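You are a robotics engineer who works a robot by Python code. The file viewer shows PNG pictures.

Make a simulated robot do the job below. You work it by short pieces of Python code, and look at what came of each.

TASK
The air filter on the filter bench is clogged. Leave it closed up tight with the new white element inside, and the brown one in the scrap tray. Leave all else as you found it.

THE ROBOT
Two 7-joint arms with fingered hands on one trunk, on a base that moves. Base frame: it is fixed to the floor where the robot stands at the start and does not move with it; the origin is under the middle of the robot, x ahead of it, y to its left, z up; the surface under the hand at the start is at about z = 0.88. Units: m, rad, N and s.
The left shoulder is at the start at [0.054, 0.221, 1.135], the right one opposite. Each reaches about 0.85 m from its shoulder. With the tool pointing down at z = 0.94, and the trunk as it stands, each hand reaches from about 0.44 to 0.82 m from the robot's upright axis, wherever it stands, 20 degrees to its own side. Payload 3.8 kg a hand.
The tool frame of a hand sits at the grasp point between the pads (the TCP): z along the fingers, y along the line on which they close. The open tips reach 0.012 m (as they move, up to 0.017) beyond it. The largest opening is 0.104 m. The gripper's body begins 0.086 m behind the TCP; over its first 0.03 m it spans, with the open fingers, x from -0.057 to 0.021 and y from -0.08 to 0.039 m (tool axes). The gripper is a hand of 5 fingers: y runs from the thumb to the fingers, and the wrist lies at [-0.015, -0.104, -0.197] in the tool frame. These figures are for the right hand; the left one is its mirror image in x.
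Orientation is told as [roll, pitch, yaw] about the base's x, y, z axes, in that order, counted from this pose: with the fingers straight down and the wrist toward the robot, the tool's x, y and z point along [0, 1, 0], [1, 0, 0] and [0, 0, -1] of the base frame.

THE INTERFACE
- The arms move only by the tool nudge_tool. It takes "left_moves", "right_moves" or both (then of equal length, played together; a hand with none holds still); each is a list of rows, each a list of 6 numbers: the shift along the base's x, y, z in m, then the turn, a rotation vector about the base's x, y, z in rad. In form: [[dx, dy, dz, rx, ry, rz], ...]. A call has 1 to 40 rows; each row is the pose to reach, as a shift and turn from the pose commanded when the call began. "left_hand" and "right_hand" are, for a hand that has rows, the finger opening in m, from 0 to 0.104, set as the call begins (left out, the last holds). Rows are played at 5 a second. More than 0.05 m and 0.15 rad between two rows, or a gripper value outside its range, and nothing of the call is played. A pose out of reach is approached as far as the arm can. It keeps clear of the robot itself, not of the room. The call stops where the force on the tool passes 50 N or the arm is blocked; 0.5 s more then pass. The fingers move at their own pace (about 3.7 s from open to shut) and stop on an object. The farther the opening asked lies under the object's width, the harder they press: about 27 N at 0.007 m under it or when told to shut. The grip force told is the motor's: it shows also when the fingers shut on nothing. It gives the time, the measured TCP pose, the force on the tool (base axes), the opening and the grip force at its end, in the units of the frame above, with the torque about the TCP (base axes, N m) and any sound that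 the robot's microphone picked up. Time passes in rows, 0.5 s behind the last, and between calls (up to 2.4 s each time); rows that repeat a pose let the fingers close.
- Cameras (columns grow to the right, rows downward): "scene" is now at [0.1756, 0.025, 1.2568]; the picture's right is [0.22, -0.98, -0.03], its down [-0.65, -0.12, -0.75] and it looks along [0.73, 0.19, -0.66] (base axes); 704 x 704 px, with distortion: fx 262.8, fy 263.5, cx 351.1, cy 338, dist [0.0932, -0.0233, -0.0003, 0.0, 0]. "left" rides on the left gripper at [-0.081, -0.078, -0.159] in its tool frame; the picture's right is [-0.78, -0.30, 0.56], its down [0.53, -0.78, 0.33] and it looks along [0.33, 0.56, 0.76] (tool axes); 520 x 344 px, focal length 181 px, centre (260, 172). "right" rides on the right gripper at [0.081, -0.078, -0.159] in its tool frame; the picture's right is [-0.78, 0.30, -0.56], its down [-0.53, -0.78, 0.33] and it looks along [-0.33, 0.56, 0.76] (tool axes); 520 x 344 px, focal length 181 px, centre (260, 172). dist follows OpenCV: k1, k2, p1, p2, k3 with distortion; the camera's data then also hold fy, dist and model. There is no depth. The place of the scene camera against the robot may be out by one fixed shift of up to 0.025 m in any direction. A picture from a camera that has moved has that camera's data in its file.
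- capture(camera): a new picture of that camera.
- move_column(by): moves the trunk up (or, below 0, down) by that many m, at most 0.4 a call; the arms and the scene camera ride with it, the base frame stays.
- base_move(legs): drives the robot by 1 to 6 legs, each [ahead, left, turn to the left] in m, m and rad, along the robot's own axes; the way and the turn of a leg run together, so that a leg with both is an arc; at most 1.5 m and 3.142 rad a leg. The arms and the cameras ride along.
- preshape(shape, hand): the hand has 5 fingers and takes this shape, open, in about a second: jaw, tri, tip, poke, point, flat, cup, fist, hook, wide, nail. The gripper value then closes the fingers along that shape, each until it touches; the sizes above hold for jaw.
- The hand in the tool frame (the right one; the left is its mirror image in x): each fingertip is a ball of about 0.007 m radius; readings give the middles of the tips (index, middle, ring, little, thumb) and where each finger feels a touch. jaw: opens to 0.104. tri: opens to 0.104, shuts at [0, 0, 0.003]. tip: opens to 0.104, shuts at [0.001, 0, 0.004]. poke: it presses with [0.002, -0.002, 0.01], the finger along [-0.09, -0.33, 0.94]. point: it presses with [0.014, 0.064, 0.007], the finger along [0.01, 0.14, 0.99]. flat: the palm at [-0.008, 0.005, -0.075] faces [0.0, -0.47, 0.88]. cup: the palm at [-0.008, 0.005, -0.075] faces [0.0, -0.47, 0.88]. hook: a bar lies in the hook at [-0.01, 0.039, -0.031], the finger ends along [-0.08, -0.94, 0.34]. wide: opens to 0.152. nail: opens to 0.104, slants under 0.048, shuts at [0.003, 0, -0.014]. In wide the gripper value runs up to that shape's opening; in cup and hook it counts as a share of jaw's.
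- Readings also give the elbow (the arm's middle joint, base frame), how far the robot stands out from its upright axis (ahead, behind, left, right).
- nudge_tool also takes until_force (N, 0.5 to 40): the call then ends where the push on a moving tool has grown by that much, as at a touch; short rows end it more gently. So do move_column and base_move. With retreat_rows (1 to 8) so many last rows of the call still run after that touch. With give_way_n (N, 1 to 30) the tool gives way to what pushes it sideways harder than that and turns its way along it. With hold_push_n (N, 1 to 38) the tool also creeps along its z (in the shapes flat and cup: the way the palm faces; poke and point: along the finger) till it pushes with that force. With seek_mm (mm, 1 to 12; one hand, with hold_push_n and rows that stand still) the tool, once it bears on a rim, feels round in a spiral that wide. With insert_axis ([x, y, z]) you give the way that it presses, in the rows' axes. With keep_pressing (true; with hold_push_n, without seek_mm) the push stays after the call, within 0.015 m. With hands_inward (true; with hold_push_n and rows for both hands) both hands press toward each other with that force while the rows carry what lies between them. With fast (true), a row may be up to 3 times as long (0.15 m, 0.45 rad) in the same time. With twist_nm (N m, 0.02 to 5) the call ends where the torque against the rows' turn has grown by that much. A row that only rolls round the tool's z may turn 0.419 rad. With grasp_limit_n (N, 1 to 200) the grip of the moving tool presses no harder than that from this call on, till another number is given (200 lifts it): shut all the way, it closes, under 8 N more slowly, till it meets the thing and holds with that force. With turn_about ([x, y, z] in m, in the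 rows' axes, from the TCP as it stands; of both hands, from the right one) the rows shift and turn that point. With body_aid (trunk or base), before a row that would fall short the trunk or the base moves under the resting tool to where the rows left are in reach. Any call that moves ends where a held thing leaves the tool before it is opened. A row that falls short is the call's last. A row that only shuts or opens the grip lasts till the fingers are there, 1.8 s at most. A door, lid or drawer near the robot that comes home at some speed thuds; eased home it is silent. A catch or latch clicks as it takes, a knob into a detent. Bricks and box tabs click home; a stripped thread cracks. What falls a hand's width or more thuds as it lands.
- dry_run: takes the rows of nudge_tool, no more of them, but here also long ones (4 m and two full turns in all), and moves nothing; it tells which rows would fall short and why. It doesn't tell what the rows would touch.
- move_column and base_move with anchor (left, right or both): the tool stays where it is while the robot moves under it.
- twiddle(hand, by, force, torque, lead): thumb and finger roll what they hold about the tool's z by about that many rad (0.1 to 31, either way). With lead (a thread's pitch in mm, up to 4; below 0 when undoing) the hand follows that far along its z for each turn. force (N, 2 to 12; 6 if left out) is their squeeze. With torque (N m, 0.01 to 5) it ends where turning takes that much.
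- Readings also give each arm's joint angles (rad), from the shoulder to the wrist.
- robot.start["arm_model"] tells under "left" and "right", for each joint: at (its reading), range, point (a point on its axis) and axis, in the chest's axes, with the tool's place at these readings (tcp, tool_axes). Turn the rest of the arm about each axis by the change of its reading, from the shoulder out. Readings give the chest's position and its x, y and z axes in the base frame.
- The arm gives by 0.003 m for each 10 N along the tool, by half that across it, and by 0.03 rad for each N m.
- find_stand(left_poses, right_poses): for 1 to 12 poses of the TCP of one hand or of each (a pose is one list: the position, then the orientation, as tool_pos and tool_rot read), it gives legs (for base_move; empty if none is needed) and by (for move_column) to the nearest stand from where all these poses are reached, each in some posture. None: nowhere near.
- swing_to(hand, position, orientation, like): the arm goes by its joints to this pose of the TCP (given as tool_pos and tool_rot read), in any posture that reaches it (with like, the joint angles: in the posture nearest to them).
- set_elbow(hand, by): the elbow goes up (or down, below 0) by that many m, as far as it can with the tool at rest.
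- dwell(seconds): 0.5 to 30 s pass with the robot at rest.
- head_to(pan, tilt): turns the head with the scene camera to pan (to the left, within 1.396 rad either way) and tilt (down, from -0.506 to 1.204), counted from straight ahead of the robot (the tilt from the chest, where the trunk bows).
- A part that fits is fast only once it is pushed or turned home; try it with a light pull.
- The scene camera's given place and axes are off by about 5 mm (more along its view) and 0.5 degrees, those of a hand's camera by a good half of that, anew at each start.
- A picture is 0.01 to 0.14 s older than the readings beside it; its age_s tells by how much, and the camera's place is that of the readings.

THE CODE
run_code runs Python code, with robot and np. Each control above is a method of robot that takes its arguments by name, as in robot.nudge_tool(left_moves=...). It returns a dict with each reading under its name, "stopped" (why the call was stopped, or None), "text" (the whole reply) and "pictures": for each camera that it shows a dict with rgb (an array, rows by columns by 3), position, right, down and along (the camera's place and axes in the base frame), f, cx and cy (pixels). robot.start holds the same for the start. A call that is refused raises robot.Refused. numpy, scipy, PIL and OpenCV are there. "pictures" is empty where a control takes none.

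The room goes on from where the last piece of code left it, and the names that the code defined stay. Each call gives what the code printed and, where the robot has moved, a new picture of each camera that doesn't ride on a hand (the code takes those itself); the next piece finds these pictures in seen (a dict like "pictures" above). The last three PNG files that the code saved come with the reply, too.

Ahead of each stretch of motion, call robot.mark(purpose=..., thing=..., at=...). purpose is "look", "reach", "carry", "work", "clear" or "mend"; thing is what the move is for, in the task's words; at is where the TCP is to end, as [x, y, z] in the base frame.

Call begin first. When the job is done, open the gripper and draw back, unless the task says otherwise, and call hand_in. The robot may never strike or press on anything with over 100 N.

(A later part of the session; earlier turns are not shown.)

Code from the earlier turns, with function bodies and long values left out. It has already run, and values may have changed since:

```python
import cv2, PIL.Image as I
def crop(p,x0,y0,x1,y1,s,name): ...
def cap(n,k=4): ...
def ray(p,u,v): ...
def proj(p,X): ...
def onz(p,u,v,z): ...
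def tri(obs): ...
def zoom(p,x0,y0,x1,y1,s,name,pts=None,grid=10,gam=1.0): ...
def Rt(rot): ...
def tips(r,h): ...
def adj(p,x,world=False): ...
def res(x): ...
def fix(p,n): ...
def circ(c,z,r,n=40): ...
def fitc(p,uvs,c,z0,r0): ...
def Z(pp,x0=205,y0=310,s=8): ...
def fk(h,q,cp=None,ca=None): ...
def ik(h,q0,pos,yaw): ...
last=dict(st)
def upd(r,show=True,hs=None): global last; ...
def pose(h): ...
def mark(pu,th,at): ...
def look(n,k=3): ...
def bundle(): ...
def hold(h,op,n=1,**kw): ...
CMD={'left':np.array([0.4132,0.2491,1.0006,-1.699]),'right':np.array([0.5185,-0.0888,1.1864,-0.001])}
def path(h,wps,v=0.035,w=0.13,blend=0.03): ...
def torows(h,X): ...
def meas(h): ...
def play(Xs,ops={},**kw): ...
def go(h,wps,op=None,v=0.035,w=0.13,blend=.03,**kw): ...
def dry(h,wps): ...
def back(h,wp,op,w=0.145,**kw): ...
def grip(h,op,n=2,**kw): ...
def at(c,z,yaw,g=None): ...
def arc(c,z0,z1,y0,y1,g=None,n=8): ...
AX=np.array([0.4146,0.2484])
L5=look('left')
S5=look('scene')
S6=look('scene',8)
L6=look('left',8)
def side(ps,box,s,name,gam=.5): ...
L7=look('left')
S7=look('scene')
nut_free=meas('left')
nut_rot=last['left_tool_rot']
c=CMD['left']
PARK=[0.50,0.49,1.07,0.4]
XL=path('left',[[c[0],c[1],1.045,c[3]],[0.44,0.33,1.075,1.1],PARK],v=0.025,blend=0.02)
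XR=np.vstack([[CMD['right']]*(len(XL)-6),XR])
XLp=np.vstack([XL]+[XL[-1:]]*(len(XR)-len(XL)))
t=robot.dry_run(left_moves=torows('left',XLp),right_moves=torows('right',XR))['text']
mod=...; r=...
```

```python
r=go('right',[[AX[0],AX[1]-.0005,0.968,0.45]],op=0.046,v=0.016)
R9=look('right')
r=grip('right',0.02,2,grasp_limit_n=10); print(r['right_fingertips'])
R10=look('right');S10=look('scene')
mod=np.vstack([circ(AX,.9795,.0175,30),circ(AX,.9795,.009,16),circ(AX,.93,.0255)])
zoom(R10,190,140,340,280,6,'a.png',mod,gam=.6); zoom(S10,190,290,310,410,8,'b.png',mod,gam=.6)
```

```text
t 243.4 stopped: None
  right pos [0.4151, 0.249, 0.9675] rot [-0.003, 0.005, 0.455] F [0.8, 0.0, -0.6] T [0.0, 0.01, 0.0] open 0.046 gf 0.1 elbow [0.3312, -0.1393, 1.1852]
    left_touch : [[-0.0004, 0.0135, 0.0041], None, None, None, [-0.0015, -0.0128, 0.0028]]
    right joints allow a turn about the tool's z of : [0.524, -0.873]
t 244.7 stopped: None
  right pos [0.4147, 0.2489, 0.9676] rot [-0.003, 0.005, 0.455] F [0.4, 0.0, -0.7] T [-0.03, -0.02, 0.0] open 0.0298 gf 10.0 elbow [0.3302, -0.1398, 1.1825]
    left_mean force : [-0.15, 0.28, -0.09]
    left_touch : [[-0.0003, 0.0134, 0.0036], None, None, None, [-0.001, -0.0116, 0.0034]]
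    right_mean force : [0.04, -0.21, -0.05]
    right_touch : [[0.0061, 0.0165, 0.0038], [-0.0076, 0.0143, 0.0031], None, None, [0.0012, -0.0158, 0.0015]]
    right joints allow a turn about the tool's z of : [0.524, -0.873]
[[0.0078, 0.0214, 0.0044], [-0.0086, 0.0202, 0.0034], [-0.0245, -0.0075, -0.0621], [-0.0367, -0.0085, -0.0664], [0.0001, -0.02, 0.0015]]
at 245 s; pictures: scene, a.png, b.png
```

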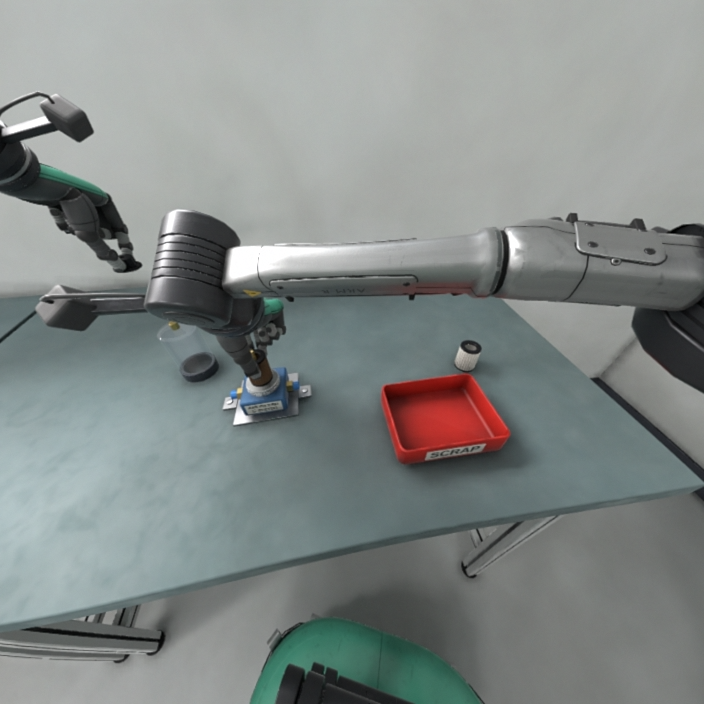

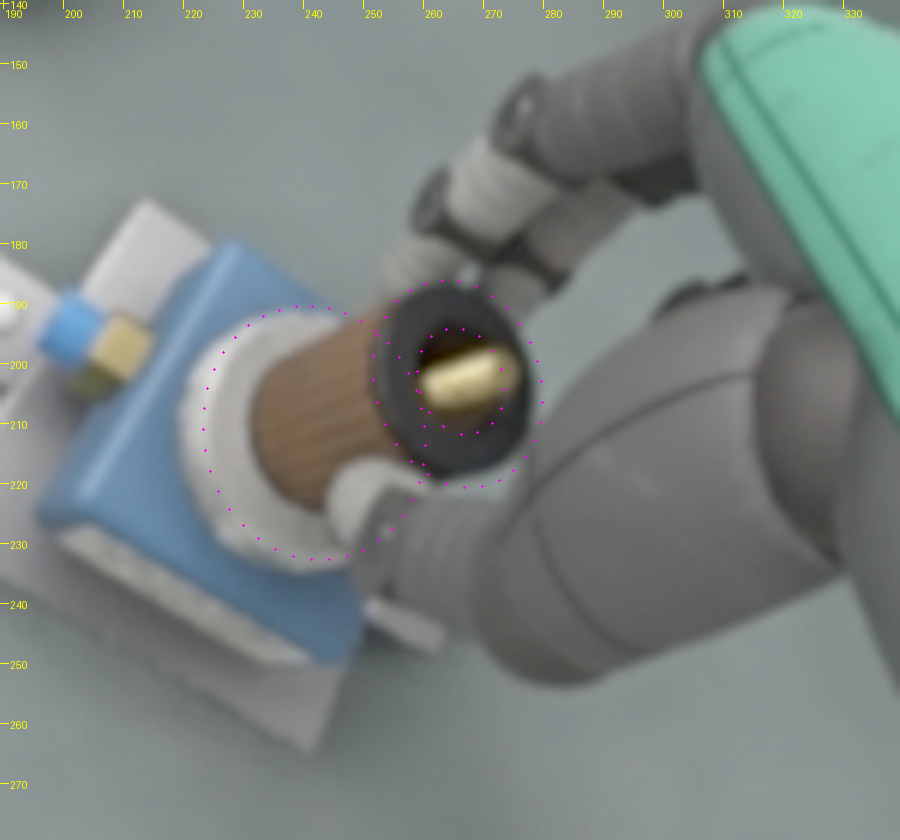

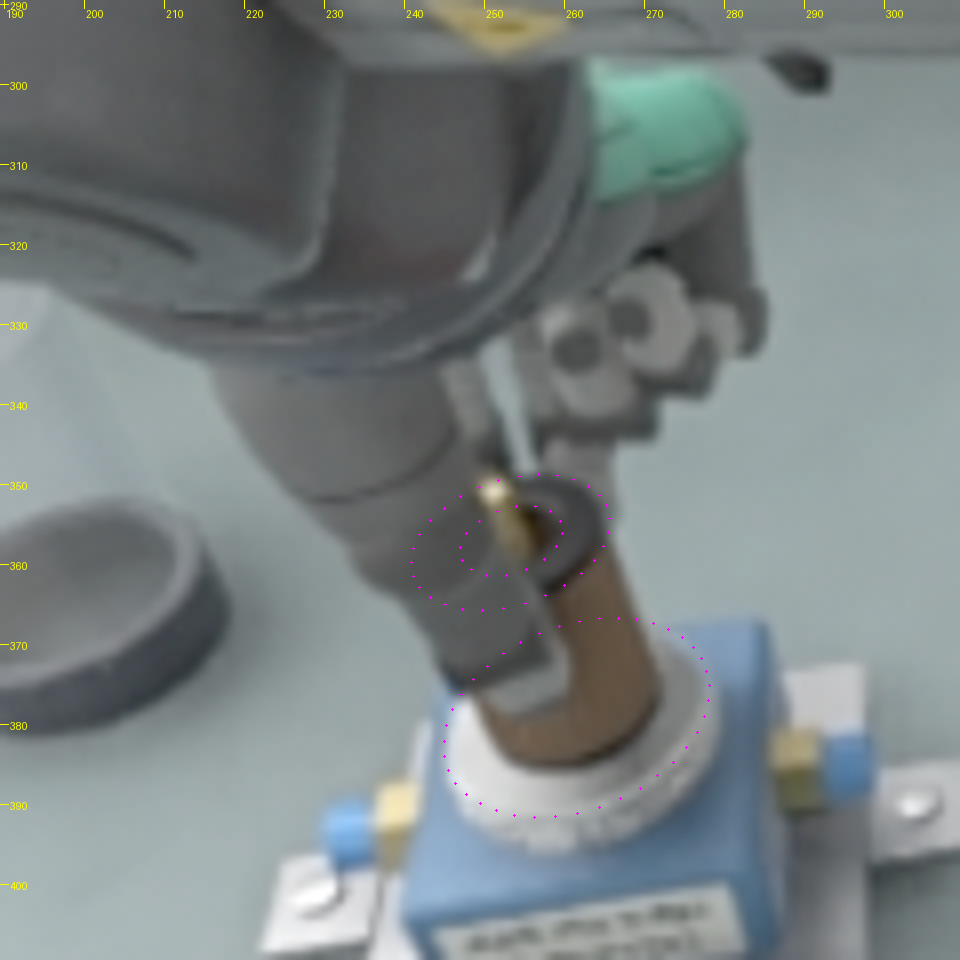

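```python
old_grip=CMD['right'].copy(); TR=np.array([0.4234,-0.029]); c=CMD['right']
mark('carry','brown element',[*TR,0.92])
X1=np.array([[c[0],c[1],c[2]+d,c[3]] for d in (.003,.009,.018,.03,.044,.059)])
sv=CMD['right'].copy(); CMD['right']=X1[-1].copy(); X2=path('right',[[c[0],c[1],1.065,c[3]],[*TR,1.01,0.4],[*TR,0.932,0.4]],v=0.033,blend=.02); CMD['right']=sv
r=play({'right':np.vstack([X1,X2])})
R11=look('right');S11=look('scene')
zoom(R11,100,60,420,330,3,'a.png',gam=.8); zoom(S11,205,320,315,430,8,'b.png',gam=.8)
```

```text
t 249.2 stopped: None
  right pos [0.4244, -0.0275, 0.9318] rot [-0.005, 0.005, 0.405] F [0.1, -0.2, -0.5] T [0.0, -0.01, 0.0] open 0.0269 gf 9.5 elbow [0.2783, -0.4061, 1.1531]
    left_touch : [[0.0005, 0.0138, 0.0038], None, None, None, [-0.0023, -0.0121, 0.003]]
    right_touch : [[0.0074, 0.0155, 0.0039], [-0.0062, 0.0151, 0.0039], None, None, [0.0009, -0.0147, 0.0038]]
    right joints allow a turn about the tool's z of : [5.411, -0.698]
at 249 s; pictures: scene, a.png, b.png
```

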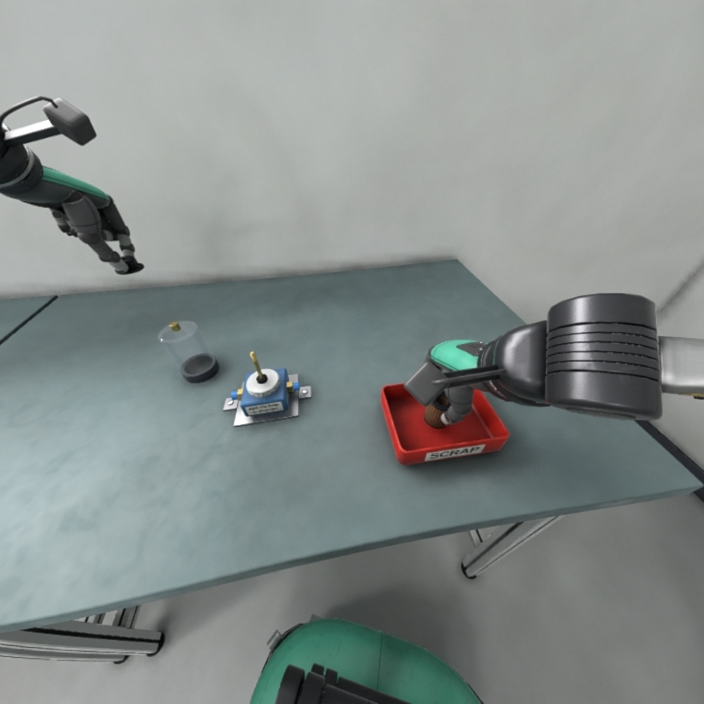

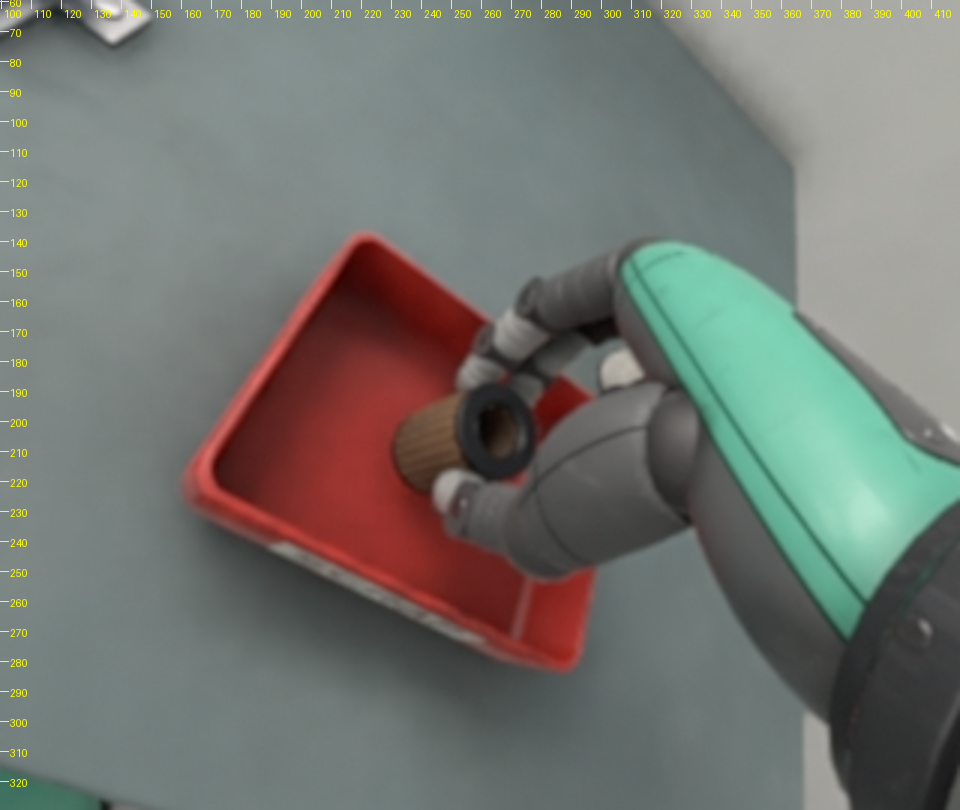

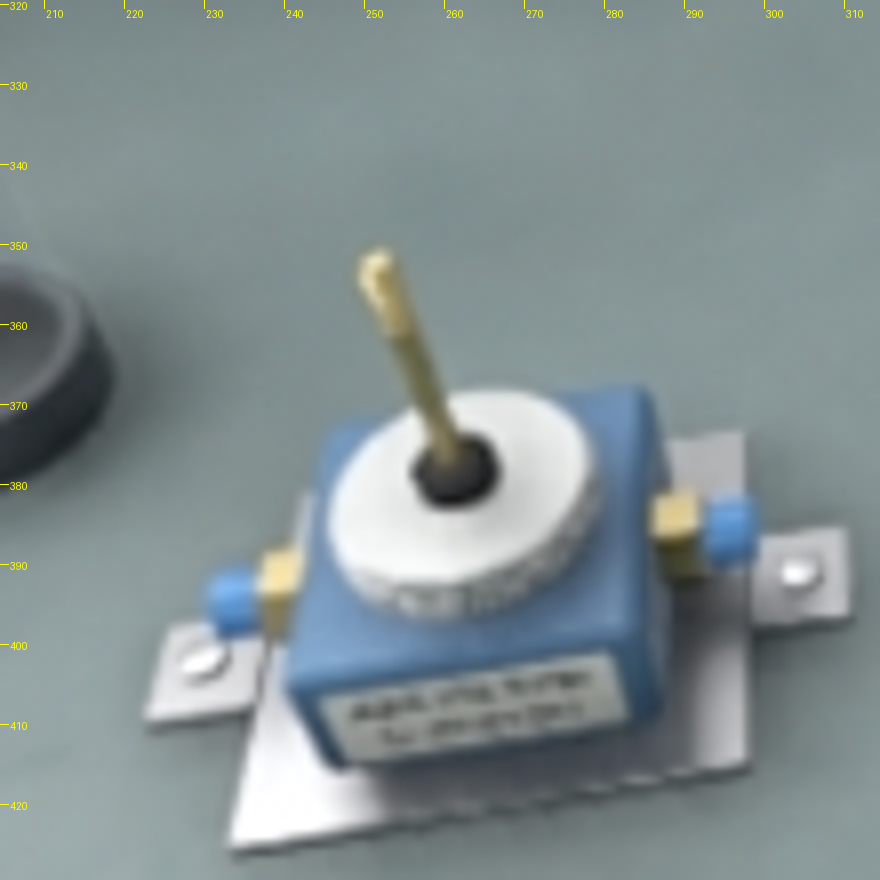

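```python
NEW=np.array([0.5564,-0.0822])
r=go('right',[[*TR,0.912,0.4]],v=0.003,until_force=2.0)
CMD['right']=np.array([*TR,r['right_tool_pos'][2]+.0002 if r['stopped'] else .912,0.4])
if r['stopped']:
    mark('clear','brown element',[*TR,0.965])
    r=grip('right',0.05,1)
    mark('reach','new white element',[*NEW,0.918])
    r=go('right',[[*TR,0.975,0.4],[NEW[0]-.0007,NEW[1]-.001,0.975,0.4],[NEW[0]-.0007,NEW[1]-.001,0.955,0.4]],v=0.028,blend=.02)
R12=look('right');S12=look('scene')
mod=np.vstack([circ(NEW,.9295,.0175,30),circ(NEW,.9295,.009,16),circ(NEW,.882,.0175)])
zoom(R12,180,140,340,290,6,'a.png',mod,gam=.8); zoom(S12,400,290,530,450,6,'b.png',mod,gam=.8)
```

```text
t 251.1 stopped: stopped in row 7 (right hand): the force on the tool changed by as much as was asked; the commanded pose now lies on the row's line, as far along as the tool got
  right pos [0.4234, -0.028, 0.9223] rot [-0.005, 0.005, 0.403] F [0.4, -0.4, 0.6] T [-0.04, -0.01, 0.0] open 0.0273 gf 9.9 elbow [0.2803, -0.4073, 1.1482]
    left_touch : [[-0.0005, 0.0136, 0.0031], None, None, None, [-0.0006, -0.0121, 0.0031]]
    right_touch : [[0.0073, 0.0156, 0.0041], [-0.0073, 0.0151, 0.0031], None, None, [0.0012, -0.0151, 0.0036]]
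    right joints allow a turn about the tool's z of : [5.411, -0.698]
    stopped in row 7 (right hand) : the force on the tool changed by as much as was asked; the commanded pose now lies on the row's line, as far along as the tool got
t 252.8 stopped: None
  right pos [0.4231, -0.0305, 0.922] rot [-0.005, 0.005, 0.403] F [0.4, 0.9, -0.9] T [0.01, -0.03, 0.02] open 0.0499 gf 0.1 elbow [0.2779, -0.4079, 1.1492]
    left_mean force : [0.06, -0.26, -0.23]
    left_touch : [[0.0002, 0.014, 0.0037], None, None, None, [-0.0015, -0.0121, 0.0029]]
    right_mean force : [0.01, 0.08, 0.38]
    right joints allow a turn about the tool's z of : [5.411, -0.698]
t 255.4 stopped: None
  right pos [0.5552, -0.0821, 0.9542] rot [-0.005, 0.005, 0.403] F [-0.2, 0.5, -0.9] T [-0.01, -0.01, -0.01] open 0.05 gf 0.0 elbow [0.2802, -0.4067, 1.1537]
    left_touch : [[0.0002, 0.0139, 0.0042], None, None, None, [0.0004, -0.0118, 0.0027]]
    right joints allow a turn about the tool's z of : [2.793, -0.349]
at 255 s; pictures: scene, a.png, b.png
```

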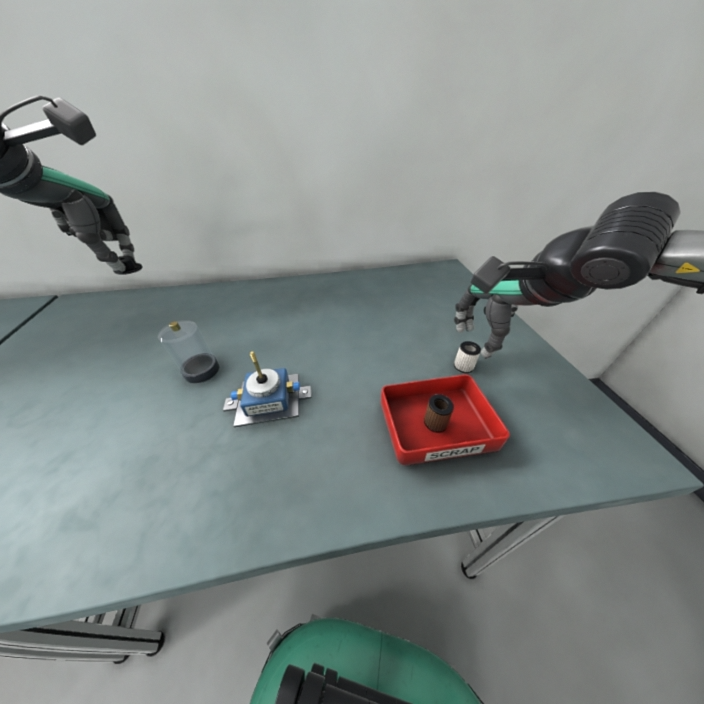

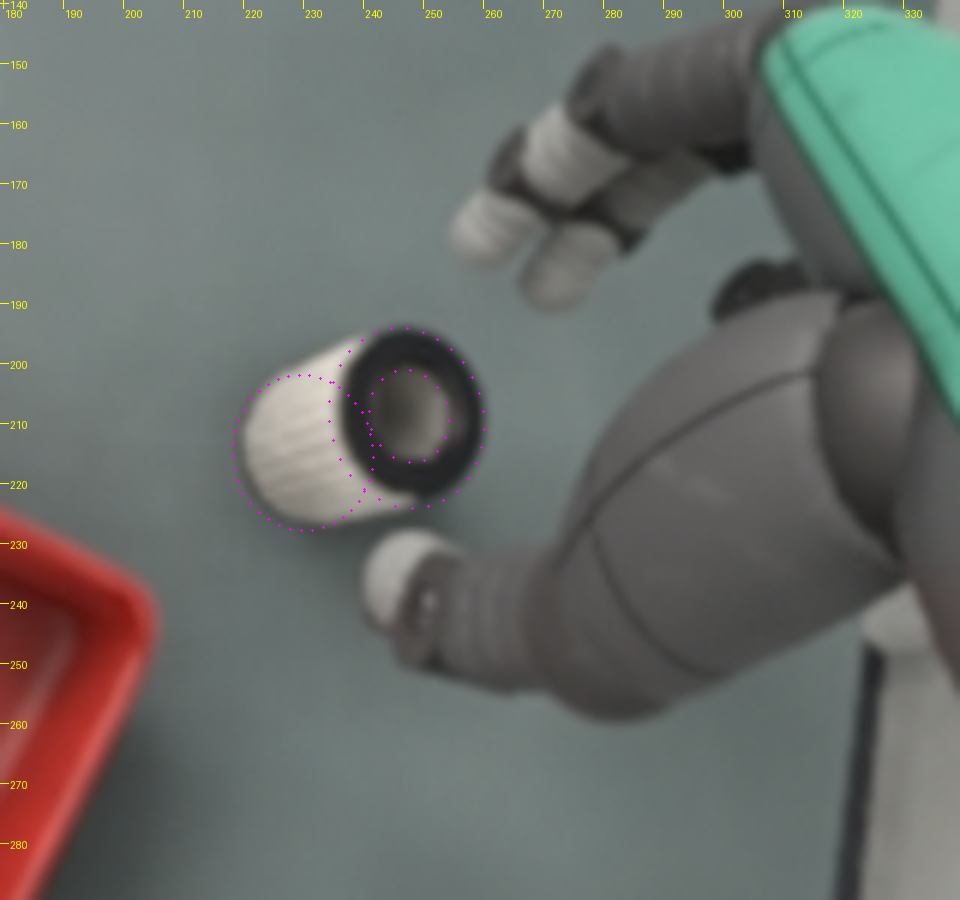

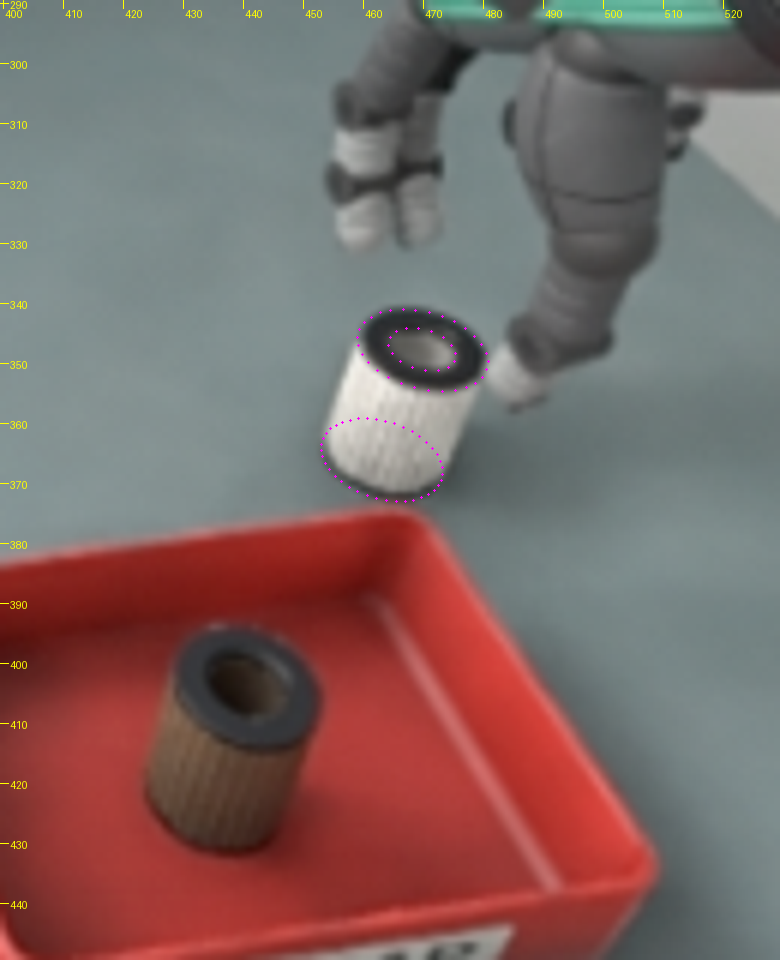

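```python
r=go('right',[[0.5570,-0.0828,0.918,0.4]],op=0.044,v=0.014)
r=grip('right',0.02,2,grasp_limit_n=10); print(r['right_fingertips'])
R13=look('right'); side([R10,R13],(220,170,290,240),8,'a.png',gam=.7)
```

```text
t 256.9 stopped: None
  right pos [0.5562, -0.0823, 0.9179] rot [-0.005, 0.005, 0.403] F [-0.4, -1.0, -0.2] T [0.01, 0.01, 0.01] open 0.0441 gf 0.1 elbow [0.2793, -0.4098, 1.1443]
    left_touch : [[0.0002, 0.0147, 0.0039], None, None, None, [-0.0009, -0.012, 0.0032]]
    right joints allow a turn about the tool's z of : [2.793, -0.349]
t 258.6 stopped: None
  right pos [0.5563, -0.0823, 0.9178] rot [-0.005, 0.005, 0.403] F [0.1, -0.8, 0.0] T [-0.02, 0.0, 0.02] open 0.0258 gf 10.1 elbow [0.2793, -0.4098, 1.1443]
    left_mean force : [0.1, -0.01, -0.47]
    left_touch : [[-0.0002, 0.0138, 0.0042], None, None, None, [-0.0004, -0.012, 0.0033]]
    right_mean force : [0.31, -0.19, 0.01]
    right_touch : [[0.0063, 0.0153, 0.0044], [-0.0067, 0.0154, 0.0041], None, None, [0.0005, -0.0163, 0.0035]]
    right joints allow a turn about the tool's z of : [2.793, -0.349]
[[0.0074, 0.0201, 0.0043], [-0.0089, 0.0196, 0.0045], [-0.0238, -0.0068, -0.0624], [-0.0356, -0.0079, -0.0684], [0.0011, -0.0202, 0.003]]
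at 259 s; pictures: scene, a.png
```

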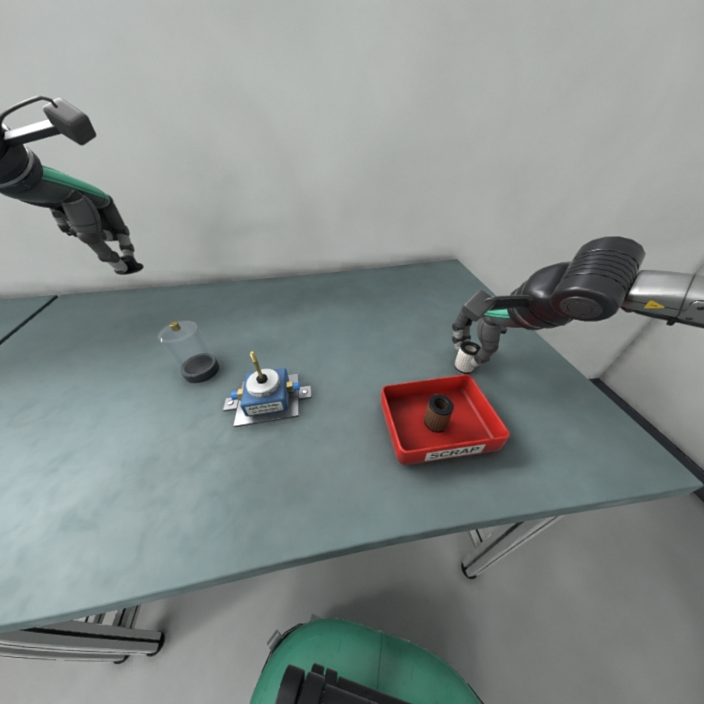

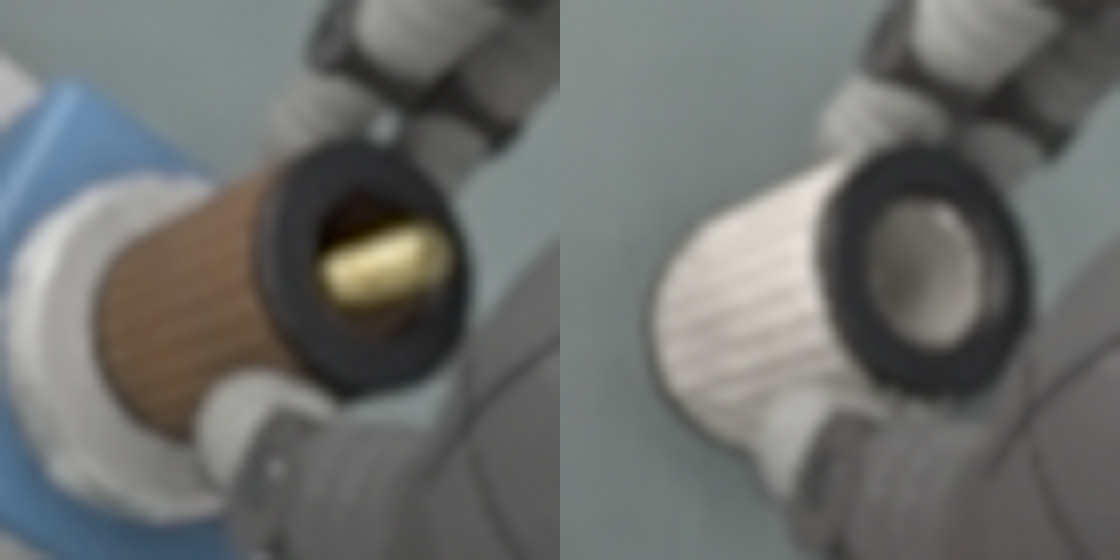

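```python
mark('carry','new white element',[*AX,0.968]); c=CMD['right']
r=go('right',[[c[0],c[1],0.985,0.4],[0.45,0.17,1.062,0.44],[0.4146,0.2479,1.062,0.45],[0.4146,0.2479,1.038,0.45]],v=0.03,blend=.02)
R14=look('right');S14=look('scene')
side([R13,R14],(215,170,285,240),8,'a.png',gam=.7)
mod=np.vstack([circ(AX,1.002,.017,30),circ(AX,1.05,.017,30),[[*AX,z] for z in np.arange(.93,1.0,.005)]])
zoom(S14,190,290,310,410,8,'b.png',mod); zoom(R14,190,160,300,260,8,'c.png',mod)
```

```text
t 262.8 stopped: None
  right pos [0.4145, 0.2489, 1.038] rot [0.004, 0.0, 0.454] F [0.4, 0.2, -0.6] T [-0.02, -0.01, 0.01] open 0.0276 gf 9.9 elbow [0.3173, -0.1387, 1.2332]
    left_touch : [[-0.0002, 0.014, 0.0034], None, None, None, [0.0, -0.0115, 0.0029]]
    right_touch : [[0.0073, 0.0157, 0.004], [-0.008, 0.0145, 0.0024], None, None, [-0.0002, -0.0164, 0.0027]]
    right joints allow a turn about the tool's z of : [0.524, -0.873]
at 263 s; pictures: scene, a.png, b.png, c.png
```

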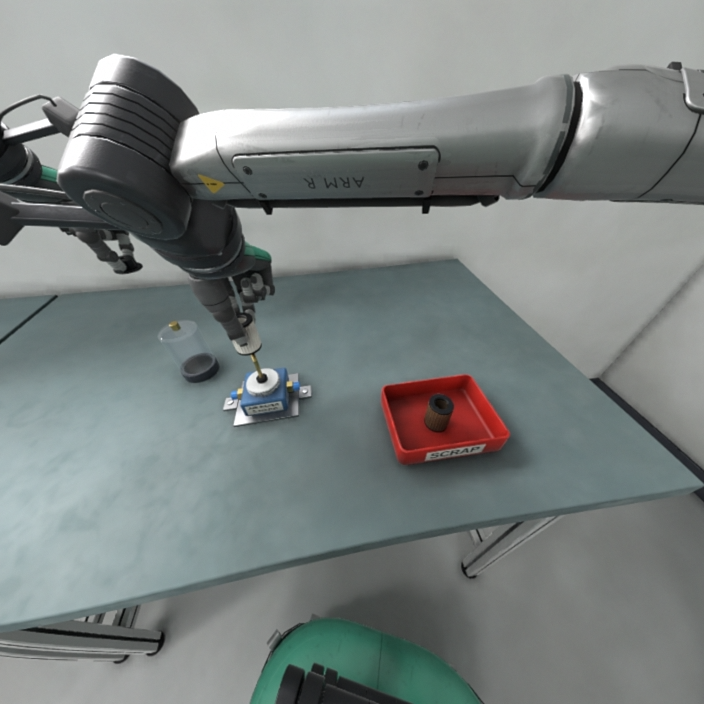

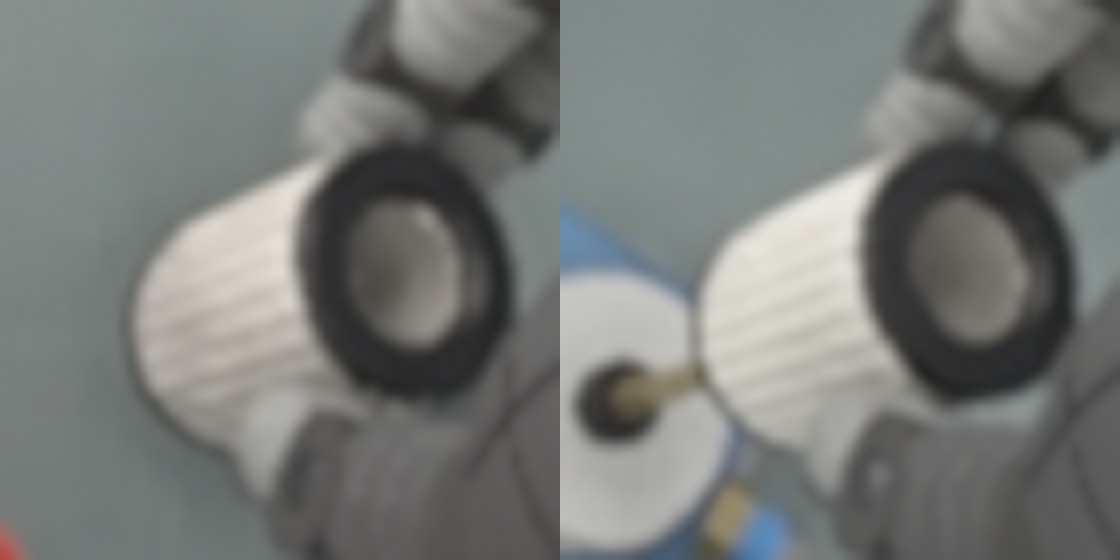

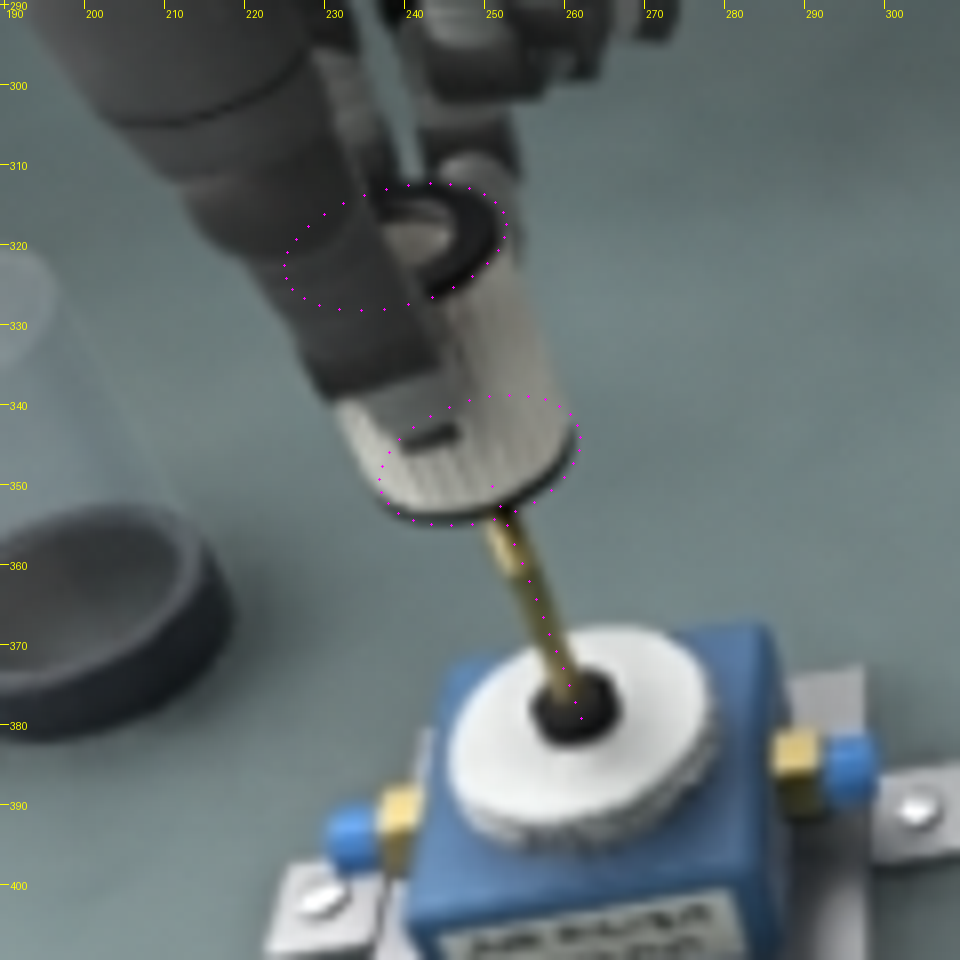

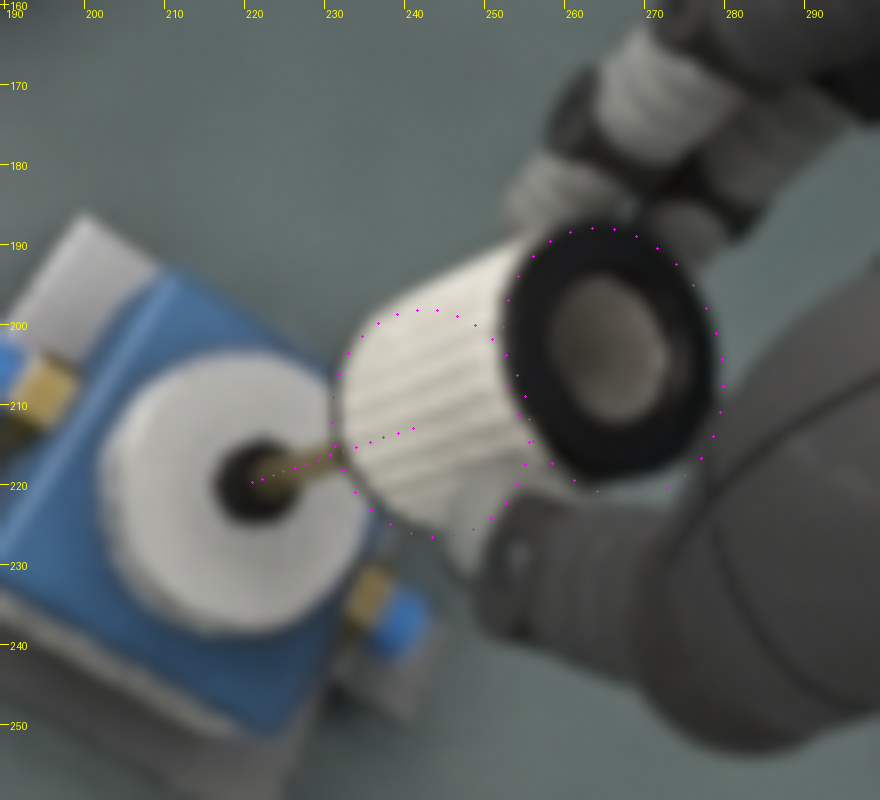

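```python
E=[0.4137,0.2476]
r=go('right',[[*E,1.03,0.45],[*E,0.981,0.45]],v=0.012)
r=go('right',[[*E,0.962,0.45]],v=0.003,until_force=3.0)
if r['stopped']: CMD['right']=np.array([*E,r['right_tool_pos'][2],0.45])
R15=look('right');S15=look('scene')
side([R10,R15],(215,170,285,240),8,'a.png',gam=.7); side([S10,S15],(230,335,290,405),9,'b.png',gam=.7)
```

```text
t 264.5 stopped: None
  right pos [0.4138, 0.2491, 0.981] rot [0.004, 0.0, 0.454] F [-0.2, -0.3, -0.3] T [-0.01, 0.02, -0.01] open 0.0275 gf 7.7 elbow [0.3302, -0.1389, 1.201]
    left_touch : [[0.0005, 0.0147, 0.0036], None, None, None, [-0.0002, -0.0122, 0.0027]]
    right_touch : [[0.0078, 0.0146, 0.004], [-0.0083, 0.0145, 0.0043], None, None, [0.0005, -0.016, 0.0031]]
    right joints allow a turn about the tool's z of : [0.524, -0.873]
t 266.7 stopped: stopped in row 8 (right hand): the force on the tool changed by as much as was asked; the commanded pose now lies on the row's line, as far along as the tool got
  right pos [0.4134, 0.2481, 0.9667] rot [0.004, -0.001, 0.454] F [0.7, -0.7, 0.6] T [0.03, -0.01, 0.01] open 0.0278 gf 9.6 elbow [0.3328, -0.1391, 1.1793]
    left_touch : [[-0.0003, 0.0138, 0.0037], None, None, None, [-0.0006, -0.0118, 0.0032]]
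    right_touch : [[0.0078, 0.0151, 0.0034], [-0.0084, 0.0153, 0.0036], None, None, [0.001, -0.0166, 0.0032]]
    right joints allow a turn about the tool's z of : [0.524, -0.873]
    stopped in row 8 (right hand) : the force on the tool changed by as much as was asked; the commanded pose now lies on the row's line, as far along as the tool got
at 267 s; pictures: scene, a.png, b.png
```

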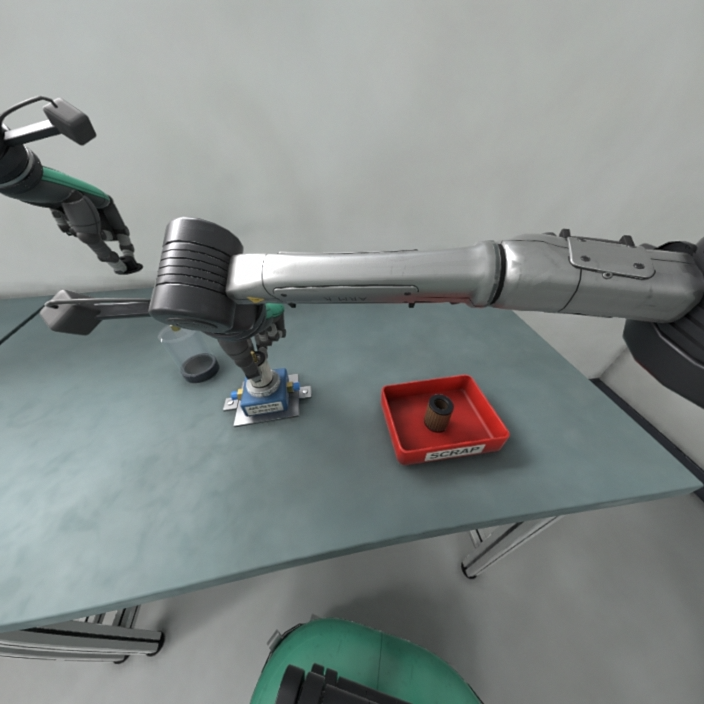

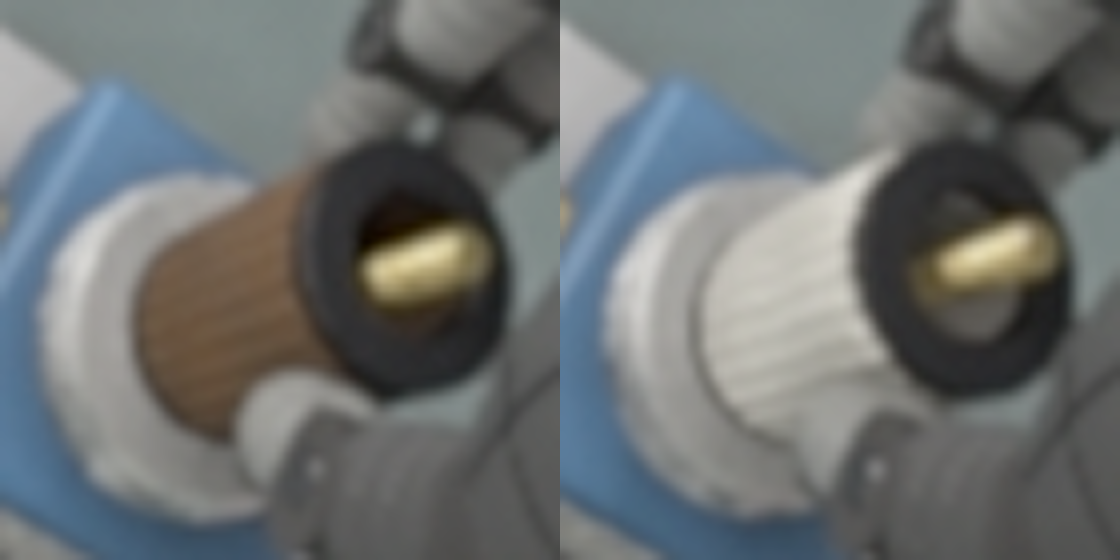

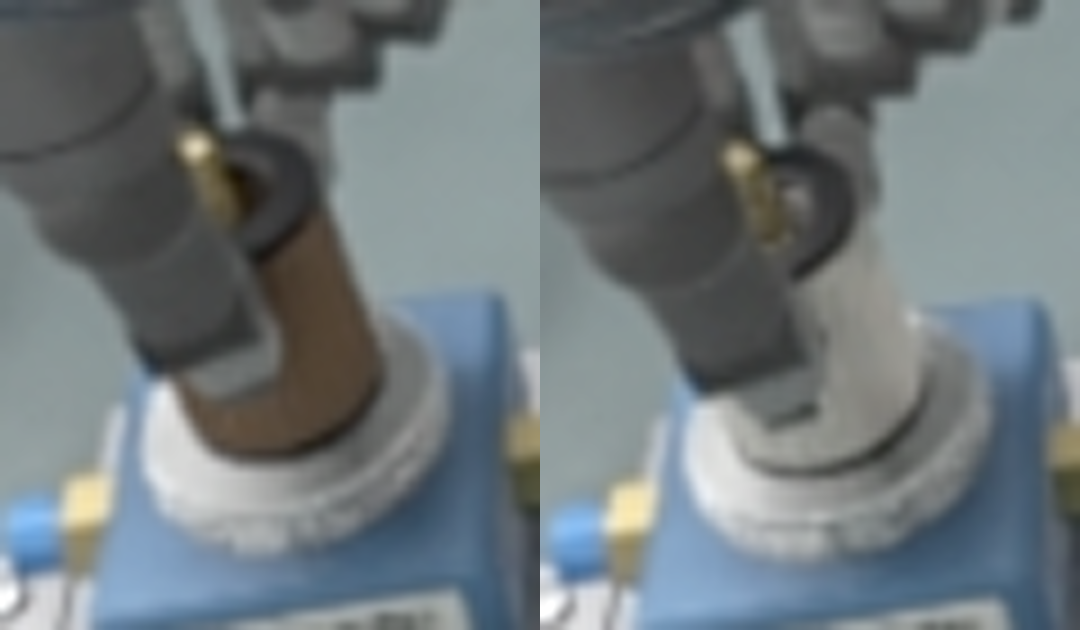

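```python
RP=[0.52,-0.12,1.12,0.2]
mark('clear','new white element',RP[:3])
r=grip('right',0.056,1,grasp_limit_n=200)
c=CMD['right']
XR=path('right',[[c[0],c[1],1.04,c[3]],RP],v=0.03,blend=.02)
XL=path('left',[[0.4142,0.2484,1.06,1.6],[0.4142,0.2484,1.022,1.6]],v=0.025,blend=0.025)
XL=np.vstack([[CMD['left']]*(len(XR)-7),XL]); print(len(XL),len(XR))
XRp=np.vstack([XR]+[XR[-1:]]*(len(XL)-len(XR)))
t=robot.dry_run(left_moves=torows('left',XL),right_moves=torows('right',XRp))['text']; print(t)
if t.startswith('every'):
    mark('carry','retainer nut',[*AX,1.003])
    r=play({'left':XL,'right':XR})
    L16=look('left',6);S16=look('scene',6)
    side([L7,L16],(235,170,315,250),7,'a.png'); side([S7,S16],(220,315,290,400),8,'b.png')
```

```text
t 268.4 stopped: None
  right pos [0.413, 0.2483, 0.9663] rot [0.004, 0.0, 0.454] F [-0.7, -1.2, 0.3] T [-0.02, 0.01, 0.03] open 0.0558 gf 0.1 elbow [0.3315, -0.1404, 1.179]
    left_mean force : [-0.16, 0.22, -0.25]
    left_touch : [[0.0, 0.0138, 0.0043], None, None, None, [0.0, -0.012, 0.0028]]
    right_mean force : [0.31, -0.31, 0.6]
    right joints allow a turn about the tool's z of : [0.524, -0.873]
25 18
every row is in reach
left fingertips at the last pose, as now bent (base frame): [[0.414, 0.265, 1.018], [0.406, 0.245, 1.081], [0.389, 0.244, 1.086], [0.377, 0.242, 1.092], [0.415, 0.231, 1.019]]
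right fingertips at the last pose, as now bent (base frame): [[0.551, -0.104, 1.116], [0.555, -0.121, 1.116], [0.517, -0.145, 1.176], [0.519, -0.156, 1.184], [0.484, -0.127, 1.118]]
t 273.8 stopped: None
  left pos [0.4127, 0.2505, 1.0208] rot [-0.005, -0.007, 1.598] F [-0.6, -0.1, 0.2] T [0.0, 0.0, 0.01] open 0.0168 gf 27.0 elbow [0.222, 0.4102, 1.2841]
  right pos [0.5189, -0.1194, 1.1216] rot [0.004, 0.001, 0.2] F [0.1, -0.5, -0.3] T [-0.04, -0.05, 0.02] open 0.0559 gf 0.0 elbow [0.2558, -0.4182, 1.2068]
    left_touch : [[-0.0001, 0.0137, 0.0042], None, None, None, [-0.0004, -0.0116, 0.0025]]
    left joints allow a turn about the tool's z of : [5.411, -0.698]
    right joints allow a turn about the tool's z of : [2.269, -0.524]
at 274 s; pictures: scene, a.png, b.png
```

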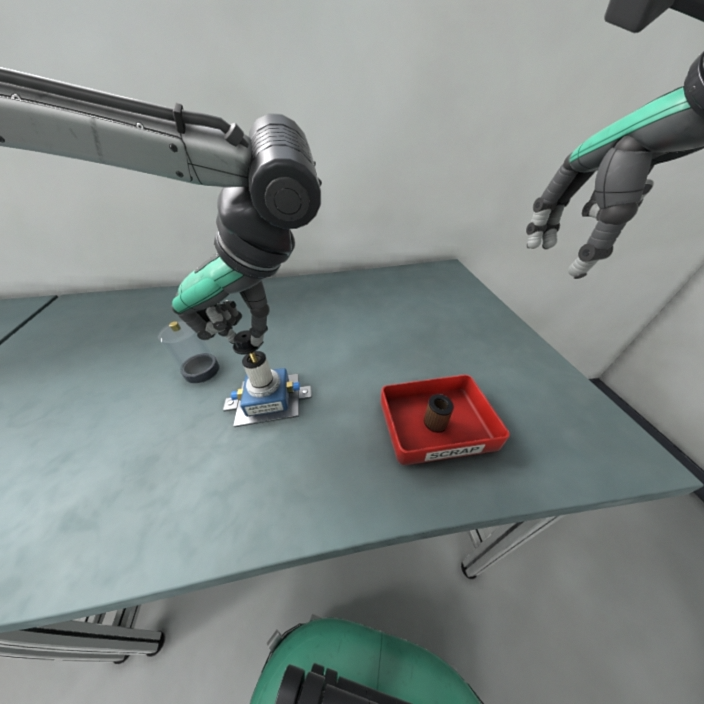

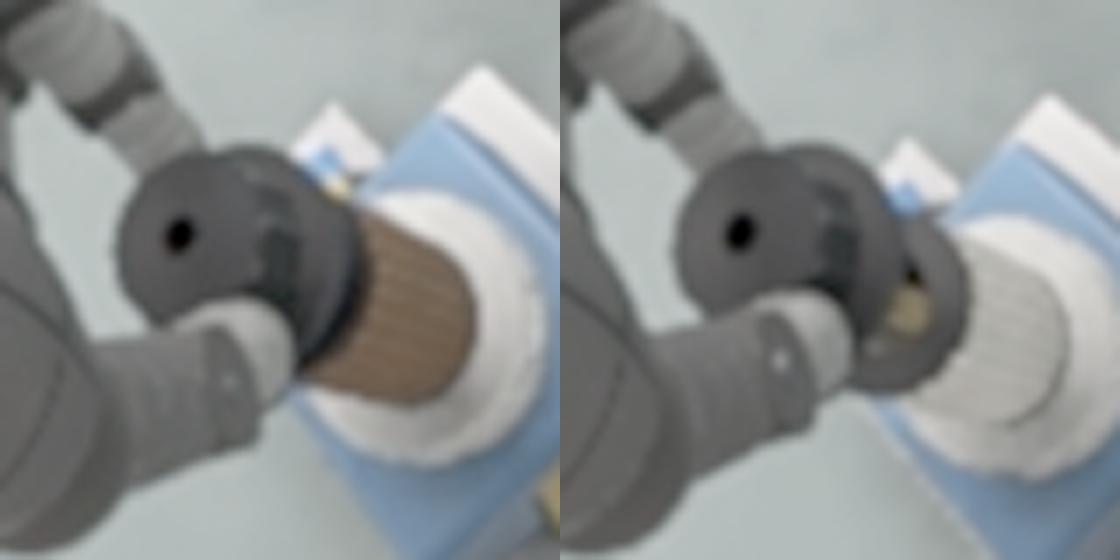

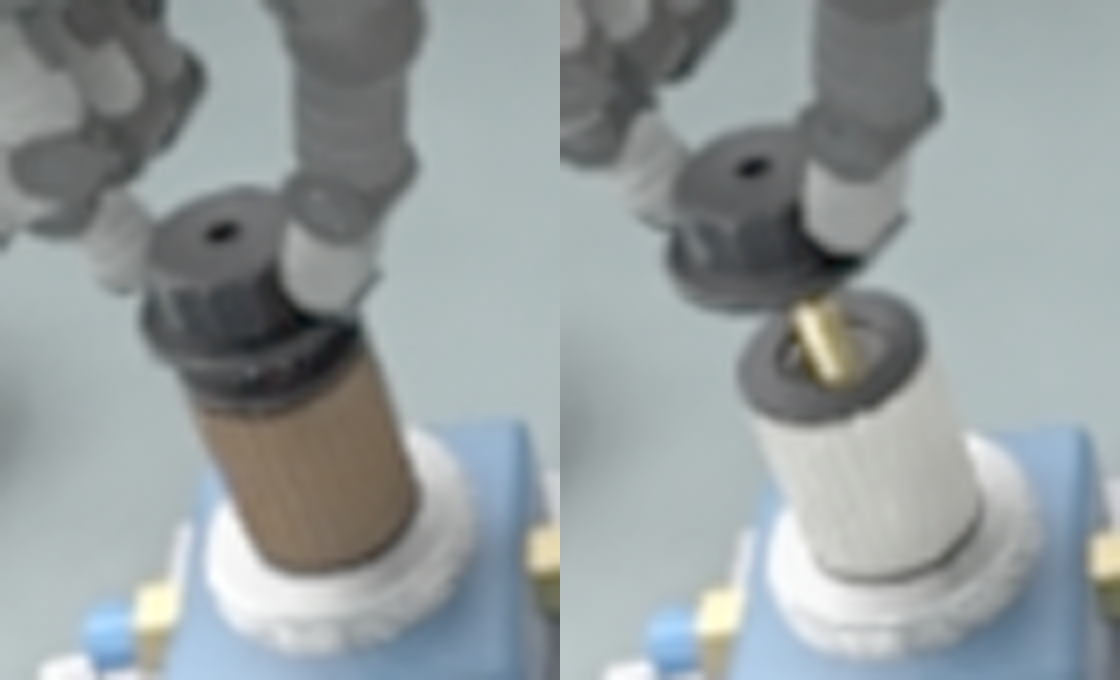

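```python
def dark(p,u,v,r=3):
    g=p['rgb'].astype(float).mean(2); u0,v0=int(round(u)),int(round(v))
    w=g[v0-r:v0+r+1,u0-r:u0+r+1]; w=np.clip((np.median(w)+w.min()*.3)/1.3-w,0,None); yy,xx=np.mgrid[-r:r+1,-r:r+1]
    return u0+(w*xx).sum()/w.sum(),v0+(w*yy).sum()/w.sum()
def tcp_from(p,n):
    return p['position']
a=tri([(L7,*dark(L7,260.2,203)),(S7,*dark(S7,247.2,343.5))]); b=tri([(L16,*dark(L16,260.2,202.5)),(S16,*dark(S16,243.5,335.4))]); c=tri([(L5,*dark(L5,259.8,204)),(S5,*dark(S5,249.7,348))]); d=tri([(L6,*dark(L6,261,204)),(S6,*dark(S6,249.5,347.5))])
print(a,b,c,d,sep='\n'); print(L7['position'],L16['position'],nut_free,nut_rot)
print(dark(L7,260.2,203),dark(L16,260.2,202.5))
print('stud top',[ (z,proj(S11,[0.4144,0.2489,z])[0]) for z in (.99,.992,.994)])
```

```text
(array([0.4139, 0.2494, 1.0074]), [0.0002, 0.0002])
(array([0.4148, 0.2504, 1.0232]), [0.0004, 0.0004])
(array([0.4158, 0.2495, 0.997 ]), [0.0002, 0.0002])
(array([0.4151, 0.2488, 0.9997]), [0.0004, 0.0004])
[0.5002 0.1782 1.1628] [0.4959 0.1727 1.1784] [0.4139 0.2482 1.0056 1.663 ] [-0.007, -0.005, 1.663]
(np.float64(260.3057684550222), np.float64(203.13432835820896)) (np.float64(260.4274643099932), np.float64(202.85030591434398))
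stud top [(0.99, array([251.7076, 353.2782])), (0.992, array([251.3268, 352.3031])), (0.994, array([250.943 , 351.3212]))]
at 274 s; pictures: none, as the robot has not moved
```

```python
N=[CMD['left'][0]-.0001,CMD['left'][1]-.0013]
r=go('left',[[*N,1.016,1.6],[*N,0.996,1.6]],v=0.0025,until_force=3.0)
if r['stopped']: CMD['left']=np.array([*N,r['left_tool_pos'][2],1.6])
L17=look('left',4);S17=look('scene',4)
side([L7,L17],(235,170,315,250),7,'a.png'); side([S7,S17],(220,315,290,400),8,'b.png')
u=proj(S17,[.4145,.249,r['left_tool_pos'][2]+.002])[0]; print(tri([(L17,*dark(L17,260.3,203)),(S17,*dark(S17,*u))]))
```

```text
t 276.6 stopped: stopped in row 11 (left hand): the force on the tool changed by as much as was asked; the commanded pose now lies on the row's line, as far along as the tool got
  left pos [0.413, 0.2479, 0.9995] rot [-0.005, -0.007, 1.598] F [-0.4, -0.8, 0.9] T [0.04, -0.01, 0.02] open 0.0176 gf 26.8 elbow [0.2321, 0.4097, 1.2785]
    left_touch : [[-0.0004, 0.014, 0.0044], None, None, None, [0.0012, -0.0119, 0.0026]]
    left joints allow a turn about the tool's z of : [5.411, -0.524]
    stopped in row 11 (left hand) : the force on the tool changed by as much as was asked; the commanded pose now lies on the row's line, as far along as the tool got
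(array([0.4144, 0.2483, 1.0019]), [0.0002, 0.0002])
at 277 s; pictures: scene, a.png, b.png
```

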